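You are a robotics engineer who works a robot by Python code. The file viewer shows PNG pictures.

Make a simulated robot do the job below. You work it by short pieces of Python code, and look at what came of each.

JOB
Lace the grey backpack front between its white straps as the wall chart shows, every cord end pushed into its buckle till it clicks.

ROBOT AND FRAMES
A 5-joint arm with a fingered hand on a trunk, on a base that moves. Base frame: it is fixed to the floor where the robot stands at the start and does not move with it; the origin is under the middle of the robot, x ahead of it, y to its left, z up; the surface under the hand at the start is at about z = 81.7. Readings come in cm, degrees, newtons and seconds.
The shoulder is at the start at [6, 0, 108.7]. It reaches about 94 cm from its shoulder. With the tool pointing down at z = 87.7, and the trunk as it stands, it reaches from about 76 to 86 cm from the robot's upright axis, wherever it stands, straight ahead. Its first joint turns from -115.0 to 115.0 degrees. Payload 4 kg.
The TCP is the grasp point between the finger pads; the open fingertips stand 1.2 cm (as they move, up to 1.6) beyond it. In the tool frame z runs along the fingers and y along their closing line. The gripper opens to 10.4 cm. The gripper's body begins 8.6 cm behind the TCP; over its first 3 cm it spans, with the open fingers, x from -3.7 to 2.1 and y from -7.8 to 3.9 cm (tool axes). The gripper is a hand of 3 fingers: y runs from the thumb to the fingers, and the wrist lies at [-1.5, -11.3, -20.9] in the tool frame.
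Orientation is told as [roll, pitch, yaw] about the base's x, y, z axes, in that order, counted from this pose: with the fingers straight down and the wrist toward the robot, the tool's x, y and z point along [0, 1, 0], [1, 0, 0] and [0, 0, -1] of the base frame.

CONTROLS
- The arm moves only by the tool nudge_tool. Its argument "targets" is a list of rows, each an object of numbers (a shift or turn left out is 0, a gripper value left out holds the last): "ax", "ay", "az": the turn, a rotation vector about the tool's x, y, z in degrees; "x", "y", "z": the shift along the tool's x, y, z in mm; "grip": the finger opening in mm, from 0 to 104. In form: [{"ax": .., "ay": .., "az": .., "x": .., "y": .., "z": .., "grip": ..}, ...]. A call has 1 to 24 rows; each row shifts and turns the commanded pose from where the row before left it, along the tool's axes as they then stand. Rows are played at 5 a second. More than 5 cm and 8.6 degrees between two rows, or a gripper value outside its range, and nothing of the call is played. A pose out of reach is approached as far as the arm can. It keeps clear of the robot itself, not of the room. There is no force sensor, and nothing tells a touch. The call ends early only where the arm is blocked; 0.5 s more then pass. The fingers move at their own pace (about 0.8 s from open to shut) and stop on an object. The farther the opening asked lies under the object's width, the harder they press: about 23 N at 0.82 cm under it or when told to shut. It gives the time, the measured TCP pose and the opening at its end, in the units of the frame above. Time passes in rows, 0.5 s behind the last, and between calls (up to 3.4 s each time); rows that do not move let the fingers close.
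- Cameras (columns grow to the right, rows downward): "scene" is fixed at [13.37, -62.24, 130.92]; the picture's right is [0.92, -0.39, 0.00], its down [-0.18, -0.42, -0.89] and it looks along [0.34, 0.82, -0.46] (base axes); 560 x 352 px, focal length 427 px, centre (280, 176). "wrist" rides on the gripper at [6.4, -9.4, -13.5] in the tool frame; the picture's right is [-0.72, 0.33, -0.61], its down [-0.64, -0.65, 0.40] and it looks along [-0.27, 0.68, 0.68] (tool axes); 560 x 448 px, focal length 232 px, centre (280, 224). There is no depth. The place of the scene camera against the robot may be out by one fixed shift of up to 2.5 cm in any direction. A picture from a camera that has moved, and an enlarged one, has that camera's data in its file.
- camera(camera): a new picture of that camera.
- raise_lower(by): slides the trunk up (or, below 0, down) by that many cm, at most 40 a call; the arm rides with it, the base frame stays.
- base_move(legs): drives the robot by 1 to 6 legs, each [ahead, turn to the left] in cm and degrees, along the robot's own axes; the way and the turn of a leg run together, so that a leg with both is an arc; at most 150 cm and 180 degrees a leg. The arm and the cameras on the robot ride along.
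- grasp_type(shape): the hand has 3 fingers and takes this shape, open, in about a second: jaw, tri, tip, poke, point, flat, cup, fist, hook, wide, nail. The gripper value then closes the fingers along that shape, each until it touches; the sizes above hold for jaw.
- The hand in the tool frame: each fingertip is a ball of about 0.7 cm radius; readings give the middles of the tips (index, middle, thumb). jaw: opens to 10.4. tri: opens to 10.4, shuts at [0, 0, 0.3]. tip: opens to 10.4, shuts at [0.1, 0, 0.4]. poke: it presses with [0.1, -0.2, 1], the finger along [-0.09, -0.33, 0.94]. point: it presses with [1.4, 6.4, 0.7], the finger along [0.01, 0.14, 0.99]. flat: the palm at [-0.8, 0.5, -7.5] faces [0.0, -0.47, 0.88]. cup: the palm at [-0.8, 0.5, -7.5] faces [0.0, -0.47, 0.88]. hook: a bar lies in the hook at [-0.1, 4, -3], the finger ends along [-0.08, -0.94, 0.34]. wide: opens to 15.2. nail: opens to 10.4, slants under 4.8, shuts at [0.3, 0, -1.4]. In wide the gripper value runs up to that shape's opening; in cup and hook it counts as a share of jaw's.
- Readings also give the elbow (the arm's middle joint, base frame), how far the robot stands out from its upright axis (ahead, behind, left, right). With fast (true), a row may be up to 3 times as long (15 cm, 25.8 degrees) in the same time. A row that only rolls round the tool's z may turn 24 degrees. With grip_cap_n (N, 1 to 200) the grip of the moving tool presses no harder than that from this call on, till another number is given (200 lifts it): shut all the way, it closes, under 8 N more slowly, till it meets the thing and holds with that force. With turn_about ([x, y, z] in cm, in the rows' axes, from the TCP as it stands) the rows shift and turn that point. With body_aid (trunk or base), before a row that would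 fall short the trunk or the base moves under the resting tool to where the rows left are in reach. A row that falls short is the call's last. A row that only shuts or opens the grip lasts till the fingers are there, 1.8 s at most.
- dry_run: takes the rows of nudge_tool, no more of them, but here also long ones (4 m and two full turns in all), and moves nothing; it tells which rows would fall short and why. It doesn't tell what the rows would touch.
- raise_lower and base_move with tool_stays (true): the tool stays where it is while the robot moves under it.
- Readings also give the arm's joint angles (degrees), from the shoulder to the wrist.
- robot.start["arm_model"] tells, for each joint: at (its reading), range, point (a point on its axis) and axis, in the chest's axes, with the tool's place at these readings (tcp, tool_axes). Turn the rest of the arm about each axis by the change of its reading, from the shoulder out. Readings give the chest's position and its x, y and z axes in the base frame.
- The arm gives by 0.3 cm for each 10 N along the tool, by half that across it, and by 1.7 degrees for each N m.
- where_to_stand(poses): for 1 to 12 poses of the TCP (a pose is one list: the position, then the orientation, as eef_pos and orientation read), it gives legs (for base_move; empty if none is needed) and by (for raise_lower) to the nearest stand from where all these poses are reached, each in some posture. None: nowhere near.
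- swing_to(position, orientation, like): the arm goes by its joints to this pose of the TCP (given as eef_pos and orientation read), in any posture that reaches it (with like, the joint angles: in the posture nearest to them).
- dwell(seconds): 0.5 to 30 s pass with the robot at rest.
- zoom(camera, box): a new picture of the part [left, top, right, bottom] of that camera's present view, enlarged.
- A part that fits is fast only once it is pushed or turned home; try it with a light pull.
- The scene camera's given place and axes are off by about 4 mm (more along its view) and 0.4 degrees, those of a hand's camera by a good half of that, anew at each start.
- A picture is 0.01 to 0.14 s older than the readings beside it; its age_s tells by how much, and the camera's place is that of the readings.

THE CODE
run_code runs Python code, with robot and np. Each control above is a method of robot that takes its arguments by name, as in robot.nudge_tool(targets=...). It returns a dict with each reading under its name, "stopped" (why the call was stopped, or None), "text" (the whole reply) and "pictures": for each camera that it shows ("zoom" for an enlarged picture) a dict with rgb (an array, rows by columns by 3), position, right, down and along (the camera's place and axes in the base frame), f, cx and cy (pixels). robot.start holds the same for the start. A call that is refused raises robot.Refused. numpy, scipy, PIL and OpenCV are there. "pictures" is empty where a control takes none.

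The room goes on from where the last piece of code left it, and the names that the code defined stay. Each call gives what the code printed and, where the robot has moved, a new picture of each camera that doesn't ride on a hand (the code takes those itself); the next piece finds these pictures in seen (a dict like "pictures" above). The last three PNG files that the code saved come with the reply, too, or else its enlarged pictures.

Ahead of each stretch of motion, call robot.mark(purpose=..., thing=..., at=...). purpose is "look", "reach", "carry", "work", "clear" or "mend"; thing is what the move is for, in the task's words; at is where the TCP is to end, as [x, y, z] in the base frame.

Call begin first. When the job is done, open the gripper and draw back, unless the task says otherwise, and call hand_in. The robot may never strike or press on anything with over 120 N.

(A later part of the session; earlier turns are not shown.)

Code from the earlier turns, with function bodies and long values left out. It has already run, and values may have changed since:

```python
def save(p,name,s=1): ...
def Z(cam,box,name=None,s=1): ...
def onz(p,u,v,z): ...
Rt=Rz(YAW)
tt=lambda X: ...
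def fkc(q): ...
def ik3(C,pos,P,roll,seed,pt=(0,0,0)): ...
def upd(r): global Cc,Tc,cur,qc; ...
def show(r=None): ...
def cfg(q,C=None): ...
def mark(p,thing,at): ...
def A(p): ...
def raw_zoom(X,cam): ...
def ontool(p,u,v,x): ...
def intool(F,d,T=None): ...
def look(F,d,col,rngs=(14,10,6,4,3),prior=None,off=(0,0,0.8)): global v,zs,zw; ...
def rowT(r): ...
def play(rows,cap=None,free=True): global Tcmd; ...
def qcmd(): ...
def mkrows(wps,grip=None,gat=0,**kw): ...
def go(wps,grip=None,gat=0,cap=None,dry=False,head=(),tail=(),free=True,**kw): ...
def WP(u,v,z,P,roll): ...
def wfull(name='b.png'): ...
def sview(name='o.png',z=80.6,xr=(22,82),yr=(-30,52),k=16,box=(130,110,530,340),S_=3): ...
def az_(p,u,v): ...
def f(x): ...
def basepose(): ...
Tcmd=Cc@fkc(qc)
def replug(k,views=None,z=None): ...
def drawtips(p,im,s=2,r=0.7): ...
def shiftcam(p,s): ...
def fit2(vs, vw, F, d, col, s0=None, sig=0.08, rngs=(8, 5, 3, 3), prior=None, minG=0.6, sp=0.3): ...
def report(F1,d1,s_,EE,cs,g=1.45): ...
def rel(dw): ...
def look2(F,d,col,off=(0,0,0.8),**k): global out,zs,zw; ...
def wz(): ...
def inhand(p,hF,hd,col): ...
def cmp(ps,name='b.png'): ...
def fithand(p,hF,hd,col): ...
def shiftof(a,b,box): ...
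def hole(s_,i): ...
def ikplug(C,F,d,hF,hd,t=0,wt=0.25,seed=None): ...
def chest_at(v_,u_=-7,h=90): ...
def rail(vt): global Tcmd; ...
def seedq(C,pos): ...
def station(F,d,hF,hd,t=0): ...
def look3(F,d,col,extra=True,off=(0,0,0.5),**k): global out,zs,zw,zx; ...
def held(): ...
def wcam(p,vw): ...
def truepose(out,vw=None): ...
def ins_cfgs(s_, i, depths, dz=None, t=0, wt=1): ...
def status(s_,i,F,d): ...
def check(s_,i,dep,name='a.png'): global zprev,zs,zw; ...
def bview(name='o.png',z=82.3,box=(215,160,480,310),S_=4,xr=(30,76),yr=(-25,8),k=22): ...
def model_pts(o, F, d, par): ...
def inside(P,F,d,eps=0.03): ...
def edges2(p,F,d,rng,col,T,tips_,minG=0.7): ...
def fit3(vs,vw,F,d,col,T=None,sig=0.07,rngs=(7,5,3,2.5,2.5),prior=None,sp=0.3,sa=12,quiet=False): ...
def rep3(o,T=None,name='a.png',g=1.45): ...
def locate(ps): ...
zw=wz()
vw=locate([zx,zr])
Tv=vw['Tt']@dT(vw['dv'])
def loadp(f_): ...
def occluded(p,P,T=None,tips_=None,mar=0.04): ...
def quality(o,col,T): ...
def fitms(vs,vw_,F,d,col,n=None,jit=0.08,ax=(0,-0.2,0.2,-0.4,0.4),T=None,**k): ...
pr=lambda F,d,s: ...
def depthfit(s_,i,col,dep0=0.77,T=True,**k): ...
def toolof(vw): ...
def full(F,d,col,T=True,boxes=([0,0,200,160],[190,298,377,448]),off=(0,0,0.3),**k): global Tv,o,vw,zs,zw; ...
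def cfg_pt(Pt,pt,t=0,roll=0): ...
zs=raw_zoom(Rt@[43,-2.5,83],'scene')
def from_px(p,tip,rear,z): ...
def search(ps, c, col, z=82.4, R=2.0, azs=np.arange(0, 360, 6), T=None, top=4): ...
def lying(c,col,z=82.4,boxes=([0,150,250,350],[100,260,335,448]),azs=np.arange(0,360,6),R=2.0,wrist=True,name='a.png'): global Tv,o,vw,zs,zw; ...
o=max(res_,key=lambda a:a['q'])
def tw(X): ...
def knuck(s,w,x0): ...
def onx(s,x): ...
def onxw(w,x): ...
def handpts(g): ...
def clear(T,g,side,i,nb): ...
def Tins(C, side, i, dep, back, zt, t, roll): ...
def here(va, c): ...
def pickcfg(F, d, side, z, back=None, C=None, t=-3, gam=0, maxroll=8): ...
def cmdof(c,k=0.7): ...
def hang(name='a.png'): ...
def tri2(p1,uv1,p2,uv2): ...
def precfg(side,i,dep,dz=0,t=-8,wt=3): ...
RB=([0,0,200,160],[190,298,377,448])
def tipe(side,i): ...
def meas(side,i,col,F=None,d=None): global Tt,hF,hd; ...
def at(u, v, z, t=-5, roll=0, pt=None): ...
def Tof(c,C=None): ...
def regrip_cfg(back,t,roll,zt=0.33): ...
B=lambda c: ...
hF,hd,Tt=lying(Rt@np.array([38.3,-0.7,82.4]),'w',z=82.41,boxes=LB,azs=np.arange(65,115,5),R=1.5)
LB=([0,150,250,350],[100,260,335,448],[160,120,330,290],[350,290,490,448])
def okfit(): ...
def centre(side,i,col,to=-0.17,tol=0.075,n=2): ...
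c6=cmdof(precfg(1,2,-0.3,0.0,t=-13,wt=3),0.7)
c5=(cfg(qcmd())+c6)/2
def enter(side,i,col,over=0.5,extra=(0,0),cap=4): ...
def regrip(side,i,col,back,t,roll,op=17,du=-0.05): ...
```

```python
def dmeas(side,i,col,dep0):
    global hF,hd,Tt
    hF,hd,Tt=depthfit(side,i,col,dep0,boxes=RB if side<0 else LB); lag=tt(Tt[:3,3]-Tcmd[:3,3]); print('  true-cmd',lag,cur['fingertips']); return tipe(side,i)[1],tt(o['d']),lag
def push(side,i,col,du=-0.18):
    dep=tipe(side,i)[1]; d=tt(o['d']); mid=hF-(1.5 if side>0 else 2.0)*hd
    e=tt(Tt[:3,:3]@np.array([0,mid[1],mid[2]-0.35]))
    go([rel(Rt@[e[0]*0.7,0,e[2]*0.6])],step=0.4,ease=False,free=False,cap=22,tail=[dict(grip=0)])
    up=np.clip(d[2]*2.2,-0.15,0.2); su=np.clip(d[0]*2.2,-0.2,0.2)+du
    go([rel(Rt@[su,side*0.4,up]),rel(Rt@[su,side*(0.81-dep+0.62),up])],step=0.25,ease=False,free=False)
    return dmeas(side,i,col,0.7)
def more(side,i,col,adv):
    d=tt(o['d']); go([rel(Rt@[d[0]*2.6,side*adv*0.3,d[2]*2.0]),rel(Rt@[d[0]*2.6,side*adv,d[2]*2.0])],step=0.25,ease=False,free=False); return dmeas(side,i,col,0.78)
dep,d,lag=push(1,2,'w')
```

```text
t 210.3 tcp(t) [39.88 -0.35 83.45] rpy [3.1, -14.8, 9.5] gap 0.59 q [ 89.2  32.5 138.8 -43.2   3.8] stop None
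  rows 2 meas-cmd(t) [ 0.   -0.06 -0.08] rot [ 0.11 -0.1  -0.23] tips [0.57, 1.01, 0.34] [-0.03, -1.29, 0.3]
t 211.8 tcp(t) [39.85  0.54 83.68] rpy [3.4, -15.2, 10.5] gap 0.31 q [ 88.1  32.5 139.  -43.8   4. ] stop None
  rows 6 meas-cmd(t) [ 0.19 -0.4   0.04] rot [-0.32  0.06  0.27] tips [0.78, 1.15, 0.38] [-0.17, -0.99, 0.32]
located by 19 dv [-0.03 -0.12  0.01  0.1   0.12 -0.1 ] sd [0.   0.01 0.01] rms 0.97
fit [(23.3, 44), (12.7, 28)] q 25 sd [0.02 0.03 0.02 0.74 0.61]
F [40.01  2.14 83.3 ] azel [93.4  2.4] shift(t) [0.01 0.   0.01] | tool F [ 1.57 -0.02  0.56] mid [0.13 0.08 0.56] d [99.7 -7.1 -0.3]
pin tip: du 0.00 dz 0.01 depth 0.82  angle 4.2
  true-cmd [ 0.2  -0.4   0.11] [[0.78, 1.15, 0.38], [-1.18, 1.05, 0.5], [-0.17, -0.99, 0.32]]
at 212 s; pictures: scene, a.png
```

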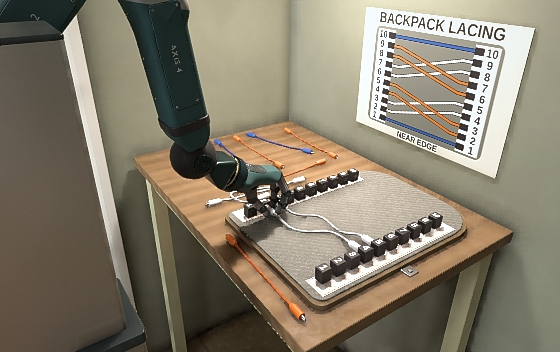

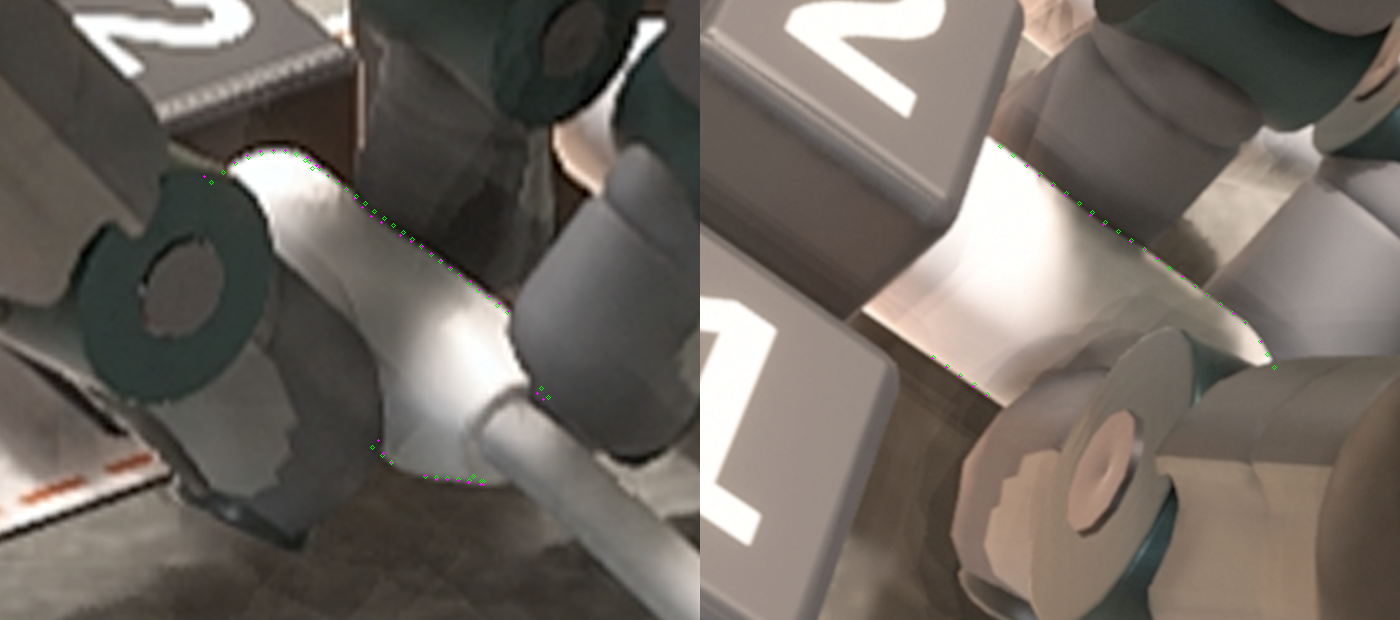

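```python
def release(side,i,col,lag,op=16.5):
    go([rel(Rt@[lag[0]*0.5,lag[1]-side*0.1,0])],step=0.35,ease=False,free=False,tail=[{},dict(grip=op)])
    return dmeas(side,i,col,0.8)
release(1,2,'w',lag)
zz=Z('scene',[270,250,370,335]); save(zz,'b.png',2)
```

```text
t 213.4 tcp(t) [39.88  0.52 83.68] rpy [3.1, -15.2, 10.3] gap 1.83 q [ 88.3  32.7 138.9 -43.9   3.9] stop None
  rows 4 meas-cmd(t) [0.11 0.09 0.04] rot [-0.31 -0.19 -0.09] tips [0.55, 1.62, 0.41] [0.07, -1.66, 0.33]
located by 19 dv [-0.09 -0.04 -0.04  0.11  0.08 -0.04] sd [0.   0.01 0.01] rms 0.98
fit [(44.0, 81), (22.2, 37)] q 49 sd [0.01 0.02 0.01 0.47 0.44]
F [39.98  2.13 83.33] azel [93.1  2.4] shift(t) [0.01 0.   0.01] | tool F [ 1.54 -0.01  0.42] mid [0.1  0.09 0.42] d [99.8 -6.5 -0.3]
pin tip: du -0.02 dz 0.04 depth 0.81  angle 3.9
  true-cmd [0.1  0.14 0.  ] [[0.55, 1.62, 0.41], [-1.07, 1.65, 0.44], [0.07, -1.66, 0.33]]
at 213 s; pictures: scene, a.png, b.png
```

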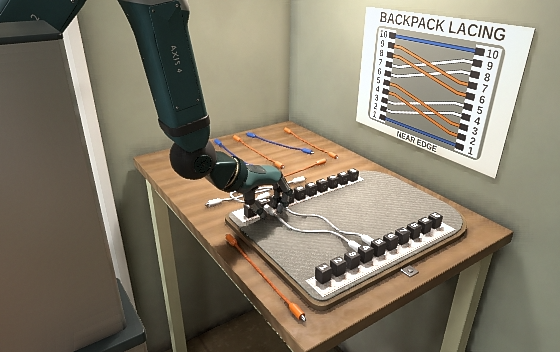

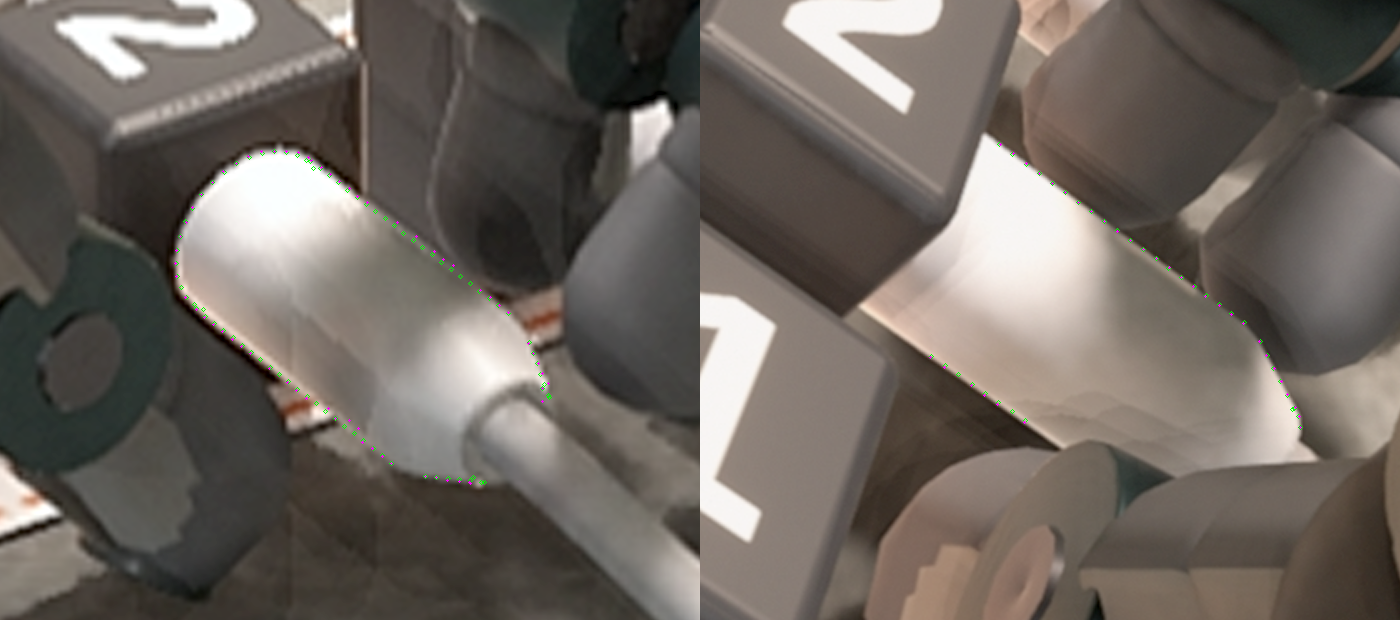

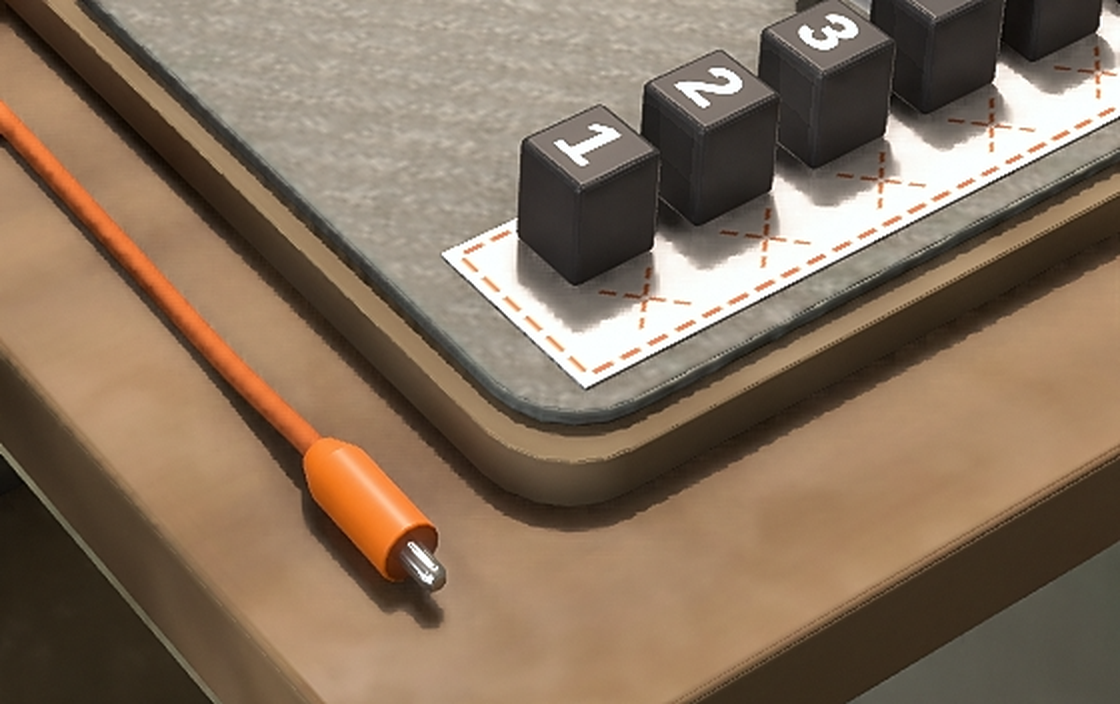

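```python
p=A(zz)
for uv in ((330,333),(440,432),(200,203)): print('bottom',tt(onz(p,uv[0]/2,uv[1]/2,79.97)))
for z in (80.9,81.2,81.5): print(z,[tt(onz(p,a/2,b/2,z)) for a,b in((330,287),(440,390),(560,463))])
print('fabric edge',[tt(onz(p,a/2,b/2,81.75)) for a,b in((330,240),(440,343))],'corner bottom',tt(onz(p,560/2,506/2,79.97)))
hF_,hd_,_=lying(Rt@np.array([29.5,-23.3,80.6]),'o',z=80.62,azs=np.arange(-110,-70,4),R=1.2,wrist=False); Fo,do=o['F'].copy(),o['d'].copy()
for va in(-27,-29,-31): 
    c=pickcfg(Fo,do,-1,81.3,C=chest_at(va)); print(va,ik3(chest_at(va),c[:3],c[3],c[4],qc))
```

```text
bottom [ 32.19 -18.33  79.97]
bottom [ 32.36 -21.83  79.97]
bottom [ 32.21 -13.53  79.97]
80.9 [array([ 32.37, -18.06,  80.9 ]), array([ 32.44, -21.67,  80.9 ]), array([ 33.16, -24.52,  80.9 ])]
81.2 [array([ 32.16, -18.34,  81.2 ]), array([ 32.24, -21.92,  81.2 ]), array([ 32.95, -24.76,  81.2 ])]
81.5 [array([ 31.96, -18.61,  81.5 ]), array([ 32.04, -22.17,  81.5 ]), array([ 32.75, -24.99,  81.5 ])]
fabric edge [array([ 32.61, -17.7 ,  81.75]), array([ 32.65, -21.34,  81.75])] corner bottom [ 33.08 -24.69  79.97]
fit [(81.6, 117)]
F [ 29.59 -24.57  80.61] azel [-90.5  -1. ] shift(t) [0. 0. 0.] | tool F [-25.35 -10.07  -0.93] mid [-23.9  -10.09  -0.88] d [-99.9   1.3  -3.2]
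pick roll -8 in-hand yaw -2.7 err 1.65
-27 (array([ 94.27,  29.3 , 147.  , -36.3 ,  -8.  ]), np.float64(6.88202559055244e-05))
pick roll -7 in-hand yaw -4.9 err 1.70
-29 (array([ 91.25,  29.36, 147.  , -36.36,  -7.  ]), np.float64(7.086958173181706e-05))
pick roll -4 in-hand yaw -5.3 err 1.68
-31 (array([ 88.44,  29.43, 147.  , -36.43,  -4.  ]), np.float64(7.190150187470045e-05))
at 213 s; pictures: a.png
```

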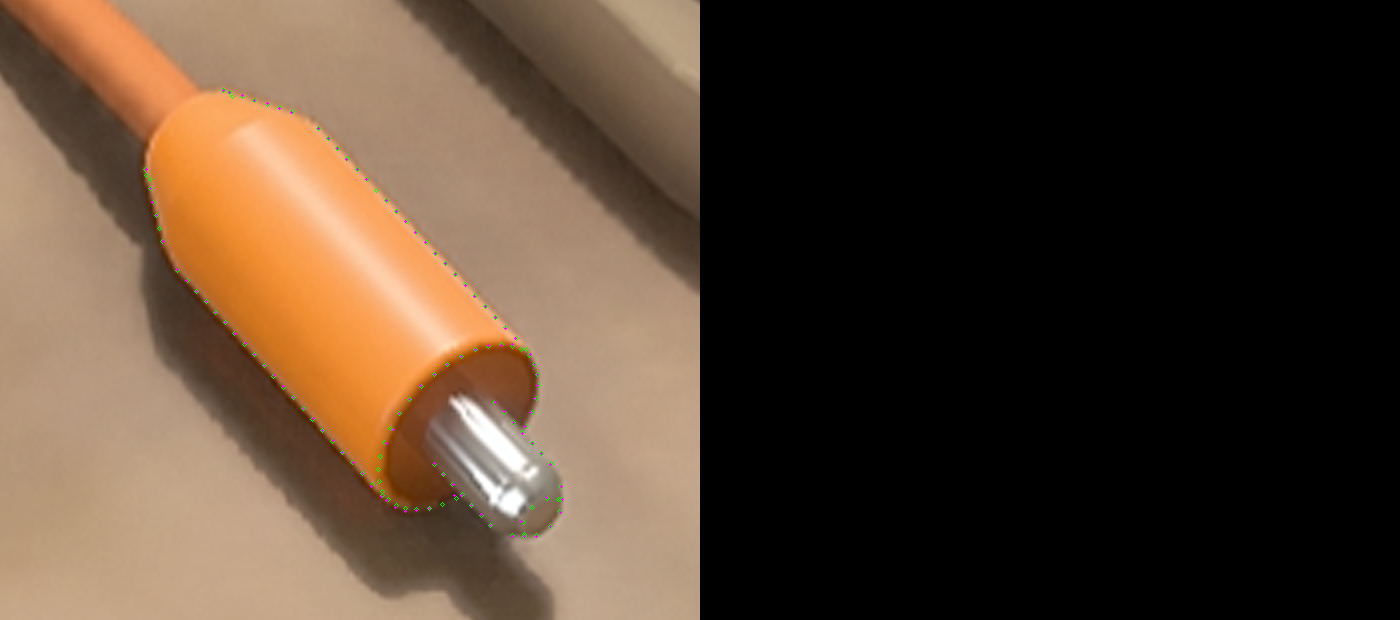

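```python
def trunk(by):
    global Tcmd
    Cold=Cc.copy(); r=upd(robot.raise_lower(by=by)); Tcmd=Cc@np.linalg.inv(Cold)@Tcmd; show(); print('meas-cmd',tt(Tc[:3,3]-Tcmd[:3,3]))
def rise(h=1.9): return rel(-h*Tcmd[:3,2]+Rt@[0.15,0,0])
mark('clear','white cord end in L2',rise())
r=go([rise()],step=1.0,ease=False,grip=20)
mark('reach','orange cord for L5-R3',np.r_[Fo[:2],81.3])
trunk(6); rail(-25.5)
cp=pickcfg(Fo,do,-1,81.3,maxroll=2); ch=cp.copy(); ch[2]=84.8; cm=ch.copy(); cm[:3]+=Rt@[2.5,0,3.5]
r=go([cm,ch])
hF,hd,Tt=lying(Fo-1.3*do,'o',z=80.62,boxes=([0,0,280,224],[140,60,420,284]),azs=np.arange(-100,-80,4),R=0.6)
```

```text
t 214.3 tcp(t) [39.36  0.49 85.27] rpy [3.1, -15.2, 10.2] gap 2.07 q [ 88.3  29.  140.4 -41.7   3.9] stop None
  rows 2 meas-cmd(t) [-0.06  0.14 -0.21] rot [-0.3  -0.13 -0.14] tips [0.57, 1.75, 0.43] [0.0, -1.8, 0.3]
t 215.6 tcp(t) [39.31  0.61 91.21] rpy [3.1, -15.2, 10.2] gap 2.07 q [ 88.3  28.5 140.5 -41.2   3.9] stop None
meas-cmd [-0.05  0.24 -0.07]
base [ -6.99 -25.82  89.92] asked -25.5 -0.1 meas-cmd [ 0.06  0.17 -0.06]
t 217.3 tcp(t) [ 39.45 -16.69  91.18] rpy [3.2, -15.2, 10.3] gap 2.07 q [ 88.3  28.4 140.5 -41.2   3.9] stop None
pick roll -1 in-hand yaw 5.6 err 0.00
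Traceback (most recent call last):
  File "code144", line 10, in <module>
    r=go([cm,ch])
  File "code23", line 24, in go
    rows=list(head)+mkrows(wps,grip,gat,**kw)+list(tail)
                    ~~~~~~^^^^^^^^^^^^^^^^^^^
  File "code23", line 19, in mkrows
    Tl=plan(wps,q=qcmd(),**kw); Tl[0]=Tcmd
  File "code11", line 42, in plan
    if e>0.02: raise Exception('out of reach %s %.2f'%(w,e))
               ^^^^^^^^^^^^^^^^^^^^^^^^^^^^^^^^^^^^^^^^^^^^^
Exception: out of reach [ 35.4  -15.93  87.6  140.    -1.  ] 0.08
at 217 s; pictures: scene
```

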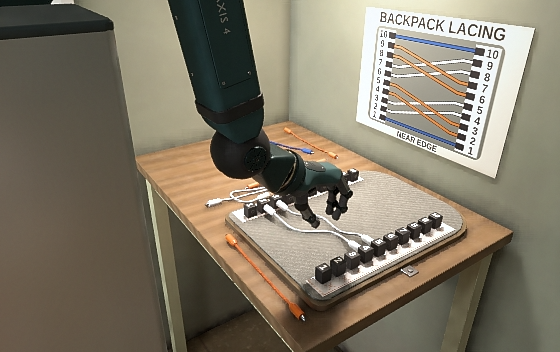

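```python
ch=cp.copy(); ch[2]=84.6; ch[3]=143.5; cm=ch.copy(); cm[:3]+=Rt@[2.8,0.5,3.2]; cm[3]=141.5
for c in (cm,ch,cp): print(ik3(Cc,c[:3],c[3],c[4],qc))
r=go([cm,ch])
hF,hd,Tt=lying(Fo-1.3*do,'o',z=80.62,boxes=([0,0,280,224],[140,60,420,284]),azs=np.arange(-100,-80,4),R=0.6)
```

```text
(array([ 95.67,  27.  , 144.74, -30.23,  -1.  ]), np.float64(1.148466557427569e-13))
(array([ 96.89,  32.52, 146.88, -35.9 ,  -1.  ]), np.float64(7.329687340051996e-09))
(array([ 96.89,  41.8 , 146.09, -47.89,  -1.  ]), np.float64(7.114303597610951e-14))
t 218.9 tcp(t) [ 29.74 -22.69  84.58] rpy [-0.8, 0.5, 6.1] gap 2.07 q [ 96.8  32.5 146.7 -35.7  -1.3] stop None
  rows 6 meas-cmd(t) [ 0.17  0.11 -0.02] rot [-0.02 -0.24 -0.39] tips [0.57, 1.75, 0.43] [0.0, -1.8, 0.3]
located by 5 dv [ 0.02  0.06 -0.03  0.03 -0.    0.04] sd [0.02 0.05 0.04] rms 0.29
fit [(75.0, 117), (27.7, 48)]
F [ 29.56 -24.59  80.65] azel [-90.7  -0.6] shift(t) [-0.02 -0.   -0.04] | tool F [-1.91  0.02  4.01] mid [-0.47 -0.11  3.97] d [-99.6   9.    2.4]
at 219 s; pictures: scene, a.png
```

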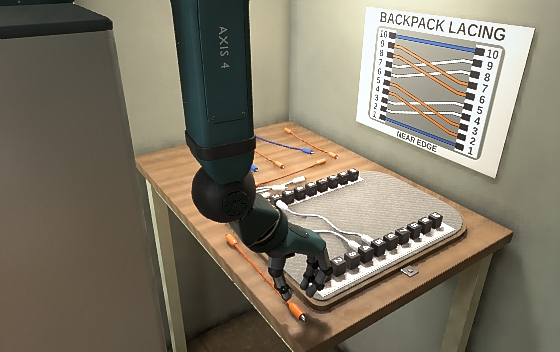

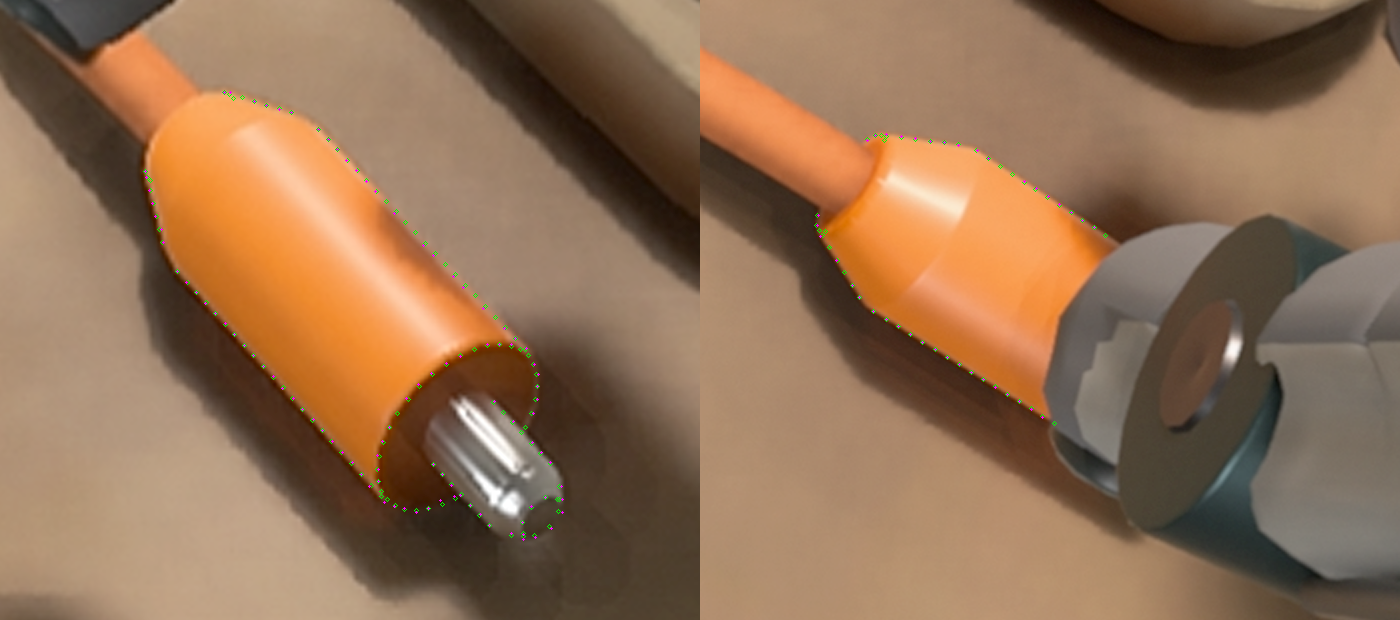

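```python
OB=([0,0,280,224],[140,60,420,284])
cp=pickcfg(o['F'],o['d'],-1,81.2,back=1.7,maxroll=2); cp[:3]+=Rt@[-0.2,0,0]; c=cmdof(cp,0.6); c[2]=81.17; c[3]=140.3; cm=c.copy(); cm[2]=82.9; cm[3]=142.6
r=go([cm,c],step=1.5,free=False)
hF,hd,Tt=full(o['F'],o['d'],'o',boxes=OB); print(tt(Tt[:3,3]),tt(Tcmd[:3,3]),cur['fingertips'])
```

```text
pick roll -2 in-hand yaw 4.8 err 0.00
t 220.2 tcp(t) [ 29.26 -22.98  81.32] rpy [-1.2, -2.8, 6.3] gap 2.08 q [ 97.2  41.7 146.4 -47.8  -2. ] stop None
  rows 4 meas-cmd(t) [ 0.01 -0.03  0.15] rot [-0.13  0.09 -0.21] tips [0.57, 1.75, 0.43] [-0.15, -1.81, 0.25]
located by 5 dv [-0.01  0.03 -0.12  0.01  0.    0.1 ] sd [0.02 0.04 0.03] rms 0.58
fit [(73.9, 117), (31.7, 70)] q 78 sd [0.02 0.03 0.03 0.23 0.31]
F [ 29.55 -24.61  80.68] azel [-90.7  -0.7] shift(t) [ 0.01 -0.05 -0.01] | tool F [-1.68  0.3   0.74] mid [-0.23  0.18  0.68] d [-99.5   8.8   3.8]
[ 29.39 -22.9   81.37] [ 29.25 -22.95  81.17] [[0.57, 1.75, 0.43], [-1.07, 1.69, 0.4], [-0.15, -1.81, 0.25]]
at 220 s; pictures: scene, a.png
```

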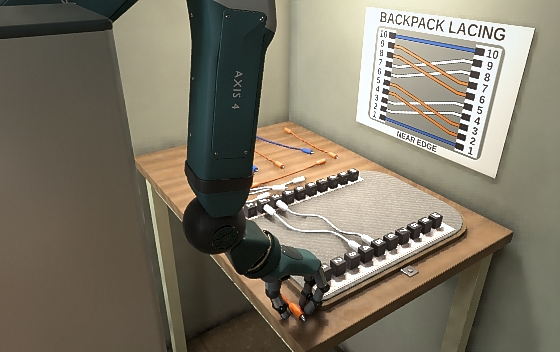

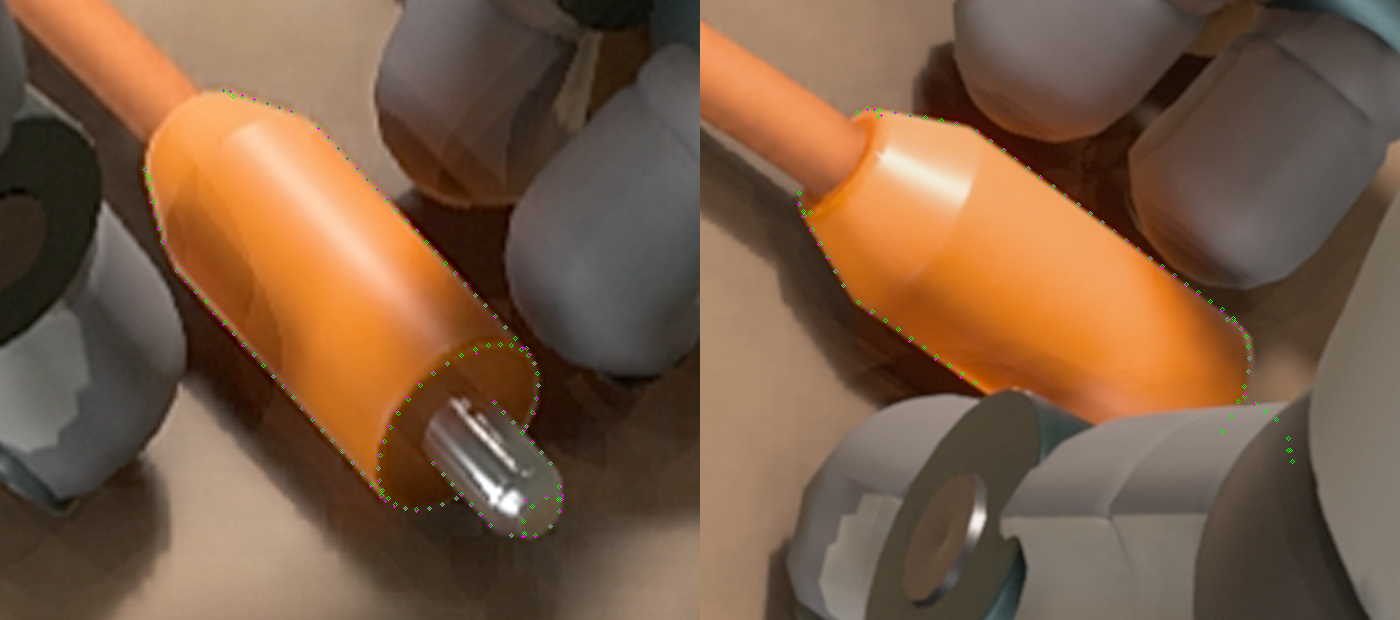

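```python
r=play([dict(grip=0)],cap=2.5,free=False)
hF,hd,Tt=full(o['F'],o['d'],'o',boxes=OB); print(tt(Tt[:3,3]),tt(Tcmd[:3,3]),cur['fingertips'])
H,dH=hole(-1,3); print(station(H+(0.17-.88)*dH,dH,hF,hd,t=-13),basepose())
```

```text
t 221.3 tcp(t) [ 29.23 -23.    81.51] rpy [-1.2, -2.7, 6.3] gap 0.84 q [ 97.2  41.6 146.5 -47.8  -2. ] stop None
  rows 1 meas-cmd(t) [-0.02 -0.04  0.34] rot [-0.03  0.09 -0.21] tips [0.57, 1.14, 0.43] [-0.02, -1.35, 0.34]
located by 5 dv [-0.02  0.02 -0.12  0.02  0.    0.08] sd [0.02 0.05 0.04] rms 0.61
fit [(23.2, 82), (3.5, 39)] q 9 sd [0.02 0.04 0.05 0.35 0.69]
F [ 29.79 -24.15  80.46] azel [-91.5  -5.8] shift(t) [0.07 0.   0.05] | tool F [-1.21  0.49  1.05] mid [0.22 0.39 0.87] d [-99.    6.9  12.6]
[ 29.38 -22.87  81.47] [ 29.25 -22.95  81.17] [[0.57, 1.14, 0.43], [-1.18, 1.09, 0.41], [-0.02, -1.35, 0.34]]
(np.float64(-15.4433504171993), np.float64(0.014002425875839605)) (np.float64(-6.9698414358559955), np.float64(-25.665062056403155), np.float64(89.90932143649))
at 221 s; pictures: scene, a.png
```

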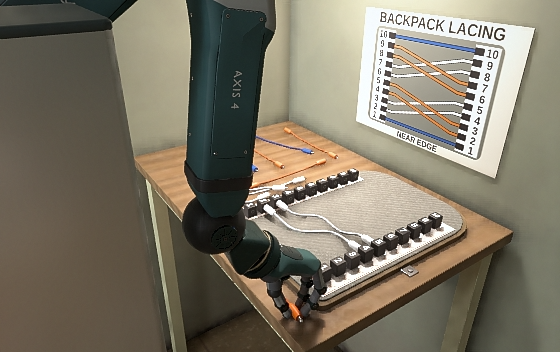

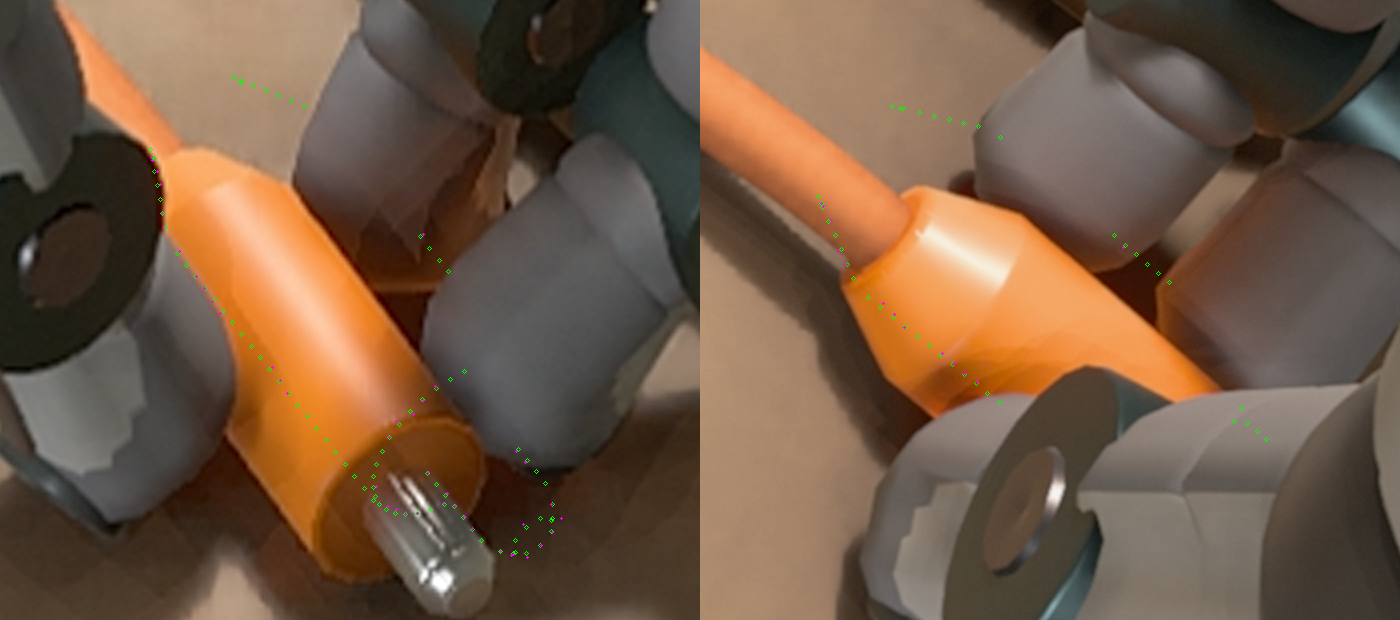

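```python
def grabbed(side,col,boxes,x=None):
    global hF,hd,Tt,o,zs,zw,vw,Tv
    x=(-1.7 if side<0 else 1.25) if x is None else x
    F=Tc[:3,:3]@[x,-0.05,0.72]+Tc[:3,3]; d=side*Tc[:3,0]
    zw=raw_zoom(F-1.5*d,'wrist'); zs=raw_zoom(F-1.2*d+[0,0,.3],'scene'); vw=locate([Z('wrist',b) for b in boxes]) if boxes else locate([zw]); Tv=toolof(vw)
    L=[]
    for y,a in ((0,0),(-0.15,-7),(0.1,7)):
        dd=Tv[:3,:3]@np.array([side*np.cos(np.radians(a)),np.sin(np.radians(a)),0]); F=Tv[:3,:3]@np.array([x,y+a*0.015,0.72])+Tv[:3,3]
        L.append(fitms([A(zs)],[wcam(zw,vw)],F,dd,col,T=Tv,sig=max(0.015,vw['sd'][:3].max()),ax=(0,-0.2,0.2)))
    o=max(L,key=lambda a:a['q']); hF,hd,Tt=rep3(o,Tv); print(tt(Tt[:3,3]),tt(Tcmd[:3,3]),cur['fingertips'])
grabbed(-1,'o',OB)
print(station(H+(0.17-.88)*dH,dH,hF,hd,t=-13),basepose())
```

```text
located by 5 dv [-0.02  0.02 -0.13  0.02 -0.01  0.08] sd [0.02 0.05 0.04] rms 0.63
fit [(64.4, 100), (21.5, 43)] q 64 sd [0.02 0.04 0.04 0.3  0.41]
fit [(64.8, 100), (17.3, 43)] q 61 sd [0.02 0.04 0.04 0.3  0.4 ]
fit [(15.6, 92), (11.5, 36)] q 8 sd [0.02 0.04 0.04 0.44 0.54]
F [ 29.06 -24.55  80.66] azel [-96.4  -0.7] shift(t) [ 0.01 -0.03 -0.02] | tool F [-1.65 -0.12  0.77] mid [-0.2  -0.1   0.72] d [-99.9  -1.1   3.2]
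[ 29.31 -22.9   81.4 ] [ 29.25 -22.95  81.17] [[0.57, 1.14, 0.43], [-1.18, 1.09, 0.41], [-0.02, -1.35, 0.34]]
(np.float64(-23.539352830813584), np.float64(0.02245013255824402)) (np.float64(-6.9698414358559955), np.float64(-25.665062056403155), np.float64(89.90932143649))
at 221 s; pictures: a.png
```

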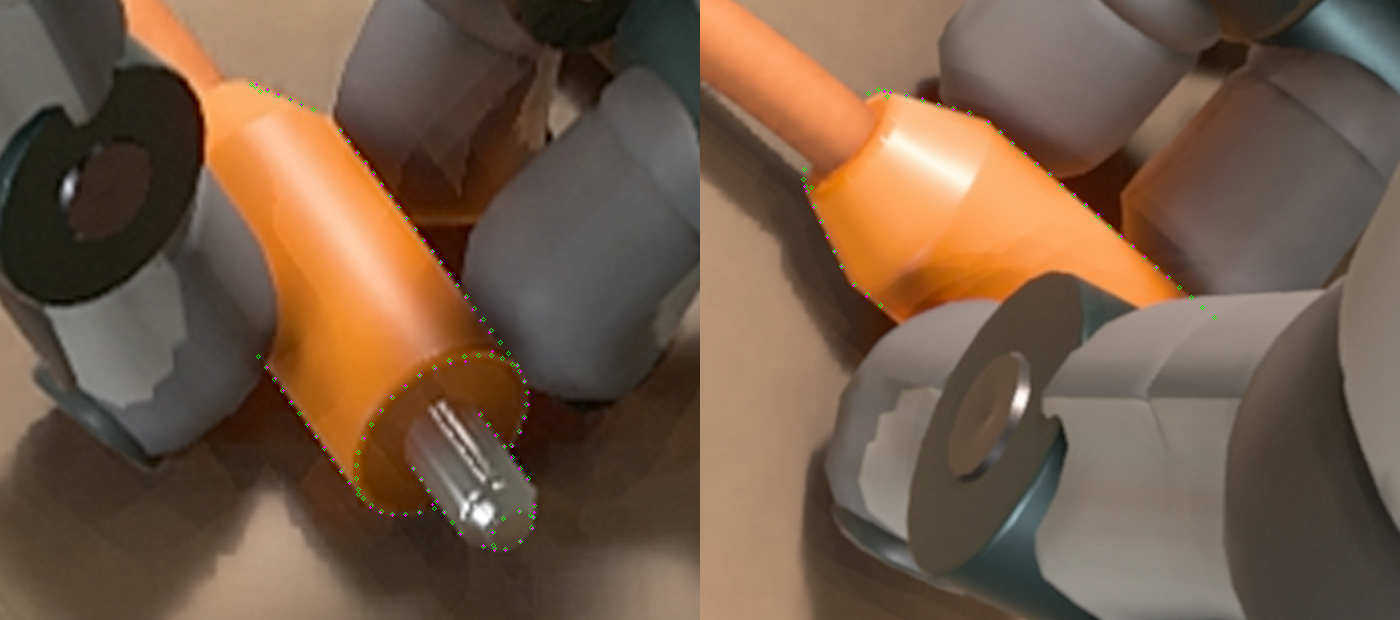

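```python
c5,c6=precfg(-1,3,-0.45,2.3,t=-13),precfg(-1,3,-0.45,-0.15,t=-13); print(precfg.m,tt(c6[:3]),c6[3:])
mark('carry','orange cord for L5-R3',c6)
up=[WP(29.8,-22.5,84.3,143.7,-2),WP(30.9,-14,93,147,-1),WP(31.2,-5.8,104.5,145,0),WP(36,-4,109.3,143,0),WP(54.4,-2.7,108.3,140,0)]
r=go(up,step=3.0,free=False)
r=go([WP(54.3,-2.8,105.5,140,0),WP(54,-9,101,139,0),WP(52.5,-14.5,96,137,0),WP(48,-17,90.5,134,c6[4]/2),c5,c6],step=2.3)
meas(-1,3,'o'); bview('b.png')
```

```text
1.9291016635101987 [ 43.01 -16.82  83.96] [130.01  -0.82]
t 225.7 tcp(t) [ 54.27  -2.47 108.35] rpy [-0.1, -3.2, 26.4] gap 0.9 q [75.6 26.7 93.4 19.8 -0.2] stop None
  rows 20 meas-cmd(t) [-0.13  0.23  0.05] rot [-0.19 -0.07 -0.43] tips [0.57, 1.14, 0.43] [0.01, -1.35, 0.34]
t 231.4 tcp(t) [ 42.97 -16.65  84.12] rpy [-0.7, -12.9, 14.3] gap 0.9 q [ 88.2  43.1 129.4 -42.4  -0.8] stop None
  rows 17 meas-cmd(t) [-0.03  0.17  0.16] rot [ 0.06 -0.02 -0.17] tips [0.57, 1.14, 0.43] [0.01, -1.35, 0.34]
located by 13 dv [-0.    0.05 -0.01  0.02 -0.03 -0.02] sd [0.01 0.01 0.02] rms 0.91
fit [(43.9, 84), (24.7, 43)] q 50 sd [0.01 0.02 0.02 0.5  0.47]
F [ 43.09 -18.35  83.34] azel [-88.2  -0.6] shift(t) [0.01 0.   0.01] | tool F [-1.67 -0.12  0.8 ] mid [-0.22 -0.1   0.77] d [-100.    -1.2    1.9]
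pin tip: du -0.03 dz 0.00 depth -0.58  angle 1.9
  true-cmd [-0.03  0.09  0.12] [[0.57, 1.14, 0.43], [-1.18, 1.09, 0.41], [0.01, -1.35, 0.34]]
at 234 s; pictures: scene, a.png, b.png
```

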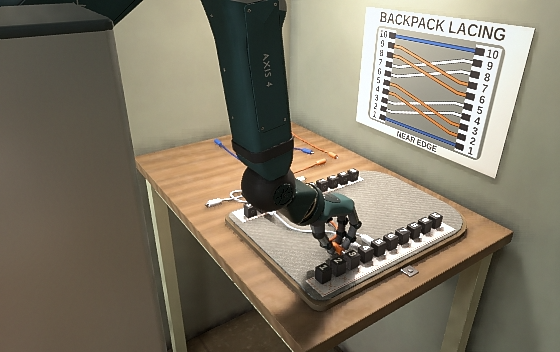

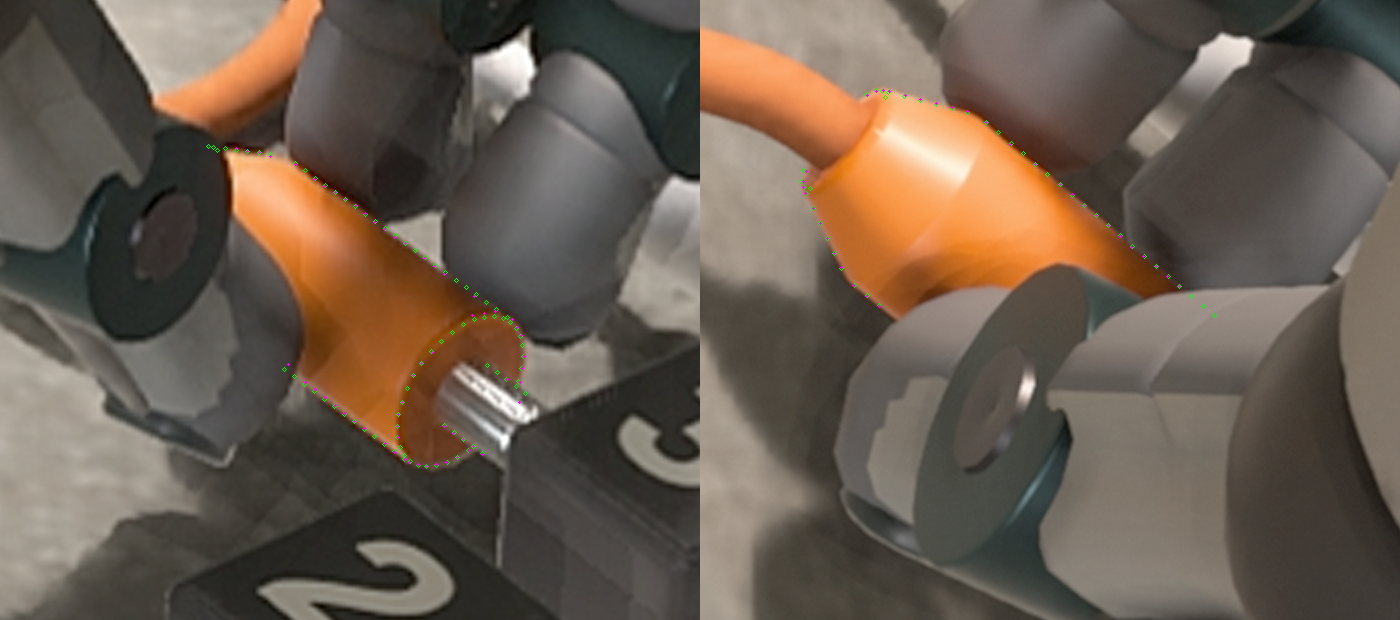

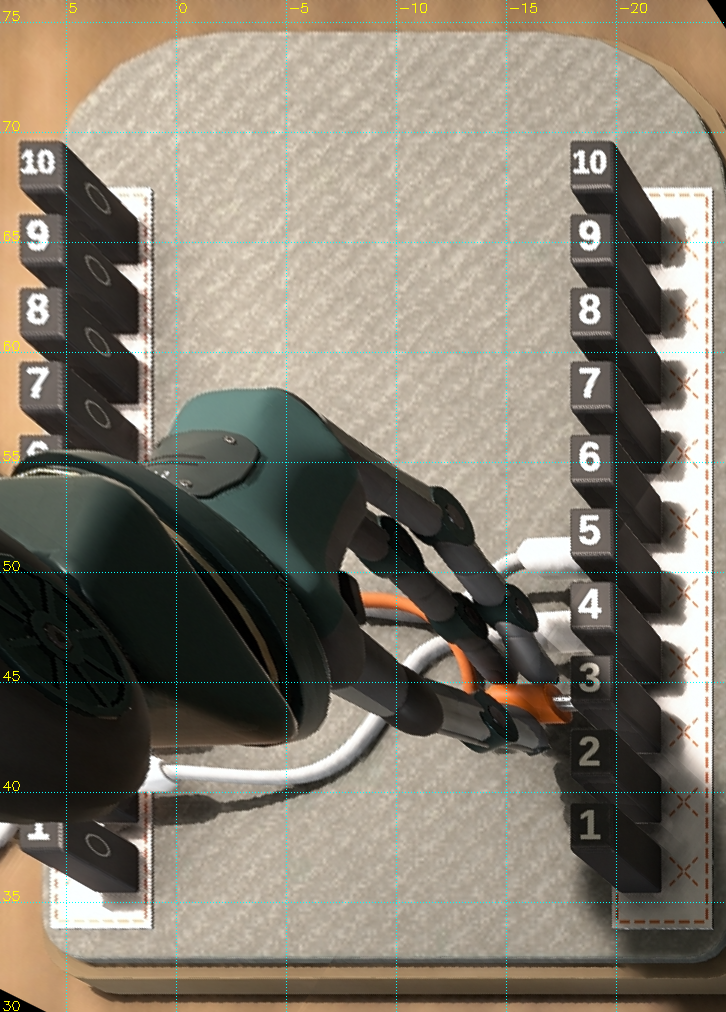

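```python
def centre(side,i,col,to=-0.17,tol=0.085,n=2,g=0.6):
    for k in range(n):
        du,dep,dz=tipe(side,i)
        if not okfit(): return False
        if abs(du)<tol and abs(dz)<tol and dep>-0.4: return True
        f=lambda e: -np.sign(e)*max(abs(e)*g,abs(e)-0.1)
        go([rel(Rt@[f(du),side*(to-dep),f(dz)])],step=0.3,ease=False,free=False); meas(side,i,col)
    du,dep,dz=tipe(side,i); return okfit() and abs(du)<tol*1.2 and abs(dz)<tol*1.2
mark('work','orange cord end into buckle R3',rel(Rt@[0,-1.4,-0.4]))
if centre(-1,3,'o'): enter(-1,3,'o',over=0.48)
```

```text
t 235.1 tcp(t) [ 43.1  -17.18  84.01] rpy [-0.5, -12.9, 13.8] gap 0.9 q [ 88.7  43.3 129.1 -42.3  -0.8] stop None
  rows 2 meas-cmd(t) [0.07 0.01 0.02] rot [ 0.05  0.16 -0.08] tips [0.57, 1.14, 0.43] [0.01, -1.35, 0.34]
located by 13 dv [-0.05 -0.03  0.02  0.07 -0.02 -0.03] sd [0.01 0.01 0.02] rms 0.90
fit [(36.4, 69), (24.5, 43)] q 44 sd [0.01 0.02 0.02 0.54 0.47]
F [ 43.24 -18.76  83.3 ] azel [-89.6   0.4] shift(t) [0. 0. 0.] | tool F [-1.67 -0.1   0.8 ] mid [-0.22 -0.07  0.81] d [-100.    -2.4   -0.1]
pin tip: du 0.10 dz -0.02 depth -0.16  angle 0.5
  true-cmd [0.09 0.1  0.1 ] [[0.57, 1.14, 0.43], [-1.18, 1.09, 0.41], [0.01, -1.35, 0.34]]
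t 236.0 tcp(t) [ 42.97 -17.85  84.11] rpy [-0.8, -12.9, 13.2] gap 0.87 q [ 89.4  43.3 129.3 -42.5  -1. ] stop None
  rows 3 meas-cmd(t) [ 0.01 -0.03  0.12] rot [ 0.05 -0.11 -0.22] tips [0.63, 0.92, 0.39] [0.08, -1.24, 0.37]
located by 13 dv [-0.04  0.03 -0.08  0.1  -0.01  0.05] sd [0.01 0.01 0.02] rms 0.88
fit [(28.4, 50), (17.4, 38)] q 33 sd [0.01 0.02 0.02 0.62 0.51]
F [ 43.16 -19.1   83.26] azel [-90.7   2.8] shift(t) [0.01 0.   0.01] | tool F [-1.39 -0.11  0.84] mid [ 0.06 -0.08  0.9 ] d [-99.9  -2.4  -4.3]
pin tip: du -0.01 dz -0.02 depth 0.18  angle 2.9
  true-cmd [0.1  0.11 0.09] [[0.63, 0.92, 0.39], [-1.18, 1.09, 0.41], [0.08, -1.24, 0.37]]
at 236 s; pictures: scene, a.png
```

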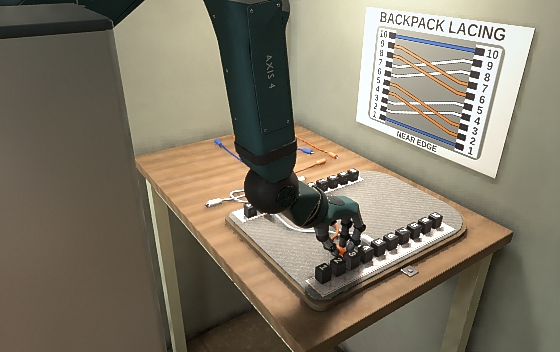

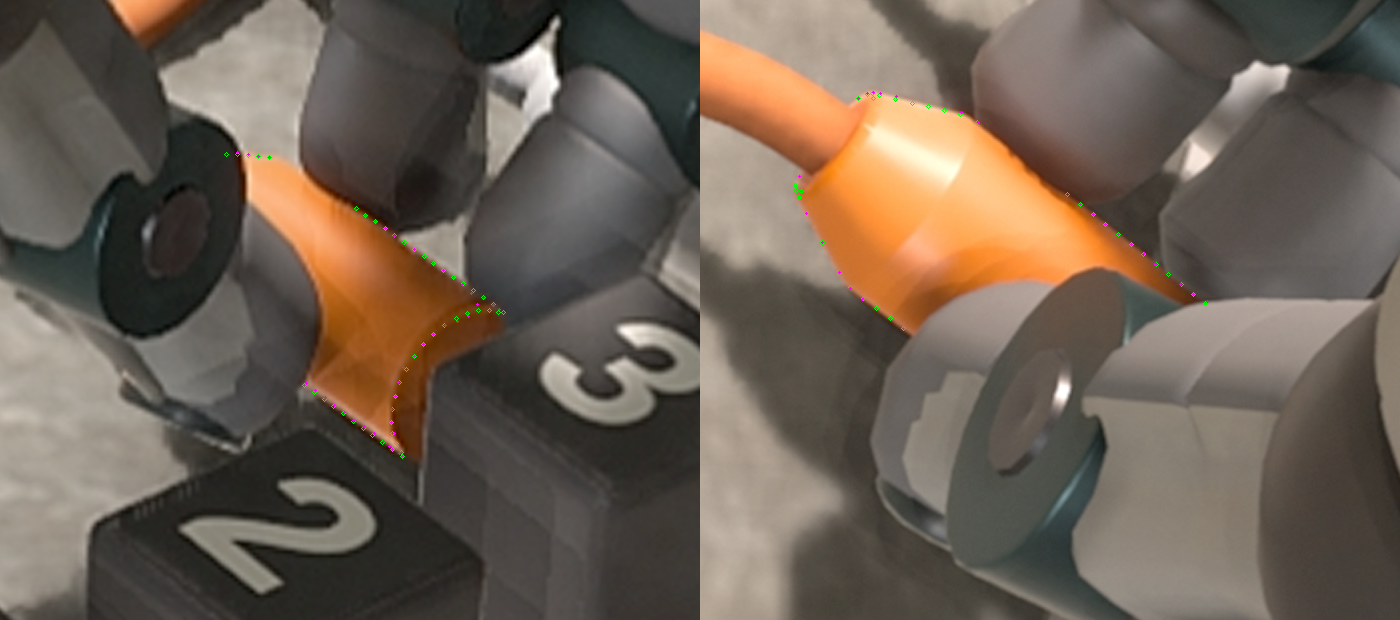

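```python
def hangs(side,i):
    du,dep,dz=tipe(side,i); H,dH=hole(side,i); a=np.degrees(np.arccos(o['d']@dH)); return okfit() and dep>0.12 and a<7 and abs(du)<0.1
regrip(-1,3,'o',2.35,-16,-5)
if hangs(-1,3): dep,d,lag=push(-1,3,'o',du=-0.3)
```

```text
clear {'buckle': 1.12, -1: -0.25, 1: 0.26}
t 238.1 tcp(t) [ 42.93 -16.69  83.56] rpy [-4.1, -15.9, 18.1] gap 1.85 q [ 87.8  45.3 130.  -48.4  -5. ] stop None
  rows 5 meas-cmd(t) [-0.04  0.05  0.09] rot [-0.07  0.09 -0.11] tips [0.69, 1.46, 0.41] [0.09, -1.57, 0.23]
located by 11 dv [ 0.15 -0.01 -0.05  0.14 -0.   -0.03] sd [0.01 0.01 0.02] rms 0.93
fit [(44.2, 73), (19.4, 36)] q 47 sd [0.01 0.01 0.01 0.31 0.32]
F [ 43.18 -19.11  83.25] azel [-91.5   5.8] shift(t) [-0.01 -0.   -0.01] | tool F [-2.5  -0.13  0.49] mid [-1.06  0.02  0.58] d [-99.3 -10.2  -6.1]
pin tip: du 0.00 dz 0.01 depth 0.18  angle 6.0
  true-cmd [-0.03  0.15  0.11] [[0.69, 1.46, 0.41], [-1.14, 1.6, 0.34], [0.09, -1.57, 0.23]]
t 239.2 tcp(t) [ 42.96 -16.61  83.39] rpy [-4.1, -15.9, 18.1] gap 0.66 q [ 87.8  45.6 129.8 -48.4  -4.9] stop None
  rows 2 meas-cmd(t) [-0.11  0.13  0.06] rot [-0.07  0.08 -0.1 ] tips [0.63, 0.71, 0.45] [0.0, -1.36, 0.24]
t 240.7 tcp(t) [ 42.95 -17.33  83.66] rpy [-4.2, -16.4, 17.1] gap 0.37 q [ 88.8  45.1 130.4 -49.   -4.9] stop None
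  rows 6 meas-cmd(t) [0.24 0.67 0.13] rot [-0.59  0.1  -0.47] tips [0.31, 0.99, 0.42] [-0.01, -1.1, 0.34]
located by 11 dv [ 0.08 -0.02 -0.06  0.08  0.   -0.04] sd [0.01 0.01 0.02] rms 0.94
fit [(18.4, 36), (9.8, 25)] q 19 sd [0.02 0.02 0.02 0.79 0.6 ]
F [ 43.18 -19.77  83.31] azel [-89.    1.9] shift(t) [-0. -0. -0.] | tool F [-2.46 -0.13  0.57] mid [-1.01 -0.04  0.54] d [-99.8  -6.3   2. ]
pin tip: du 0.04 dz 0.01 depth 0.85  angle 2.1
  true-cmd [0.25 0.71 0.19] [[0.31, 0.99, 0.42], [-1.23, 0.99, 0.52], [-0.01, -1.1, 0.34]]
at 241 s; pictures: scene, a.png
```

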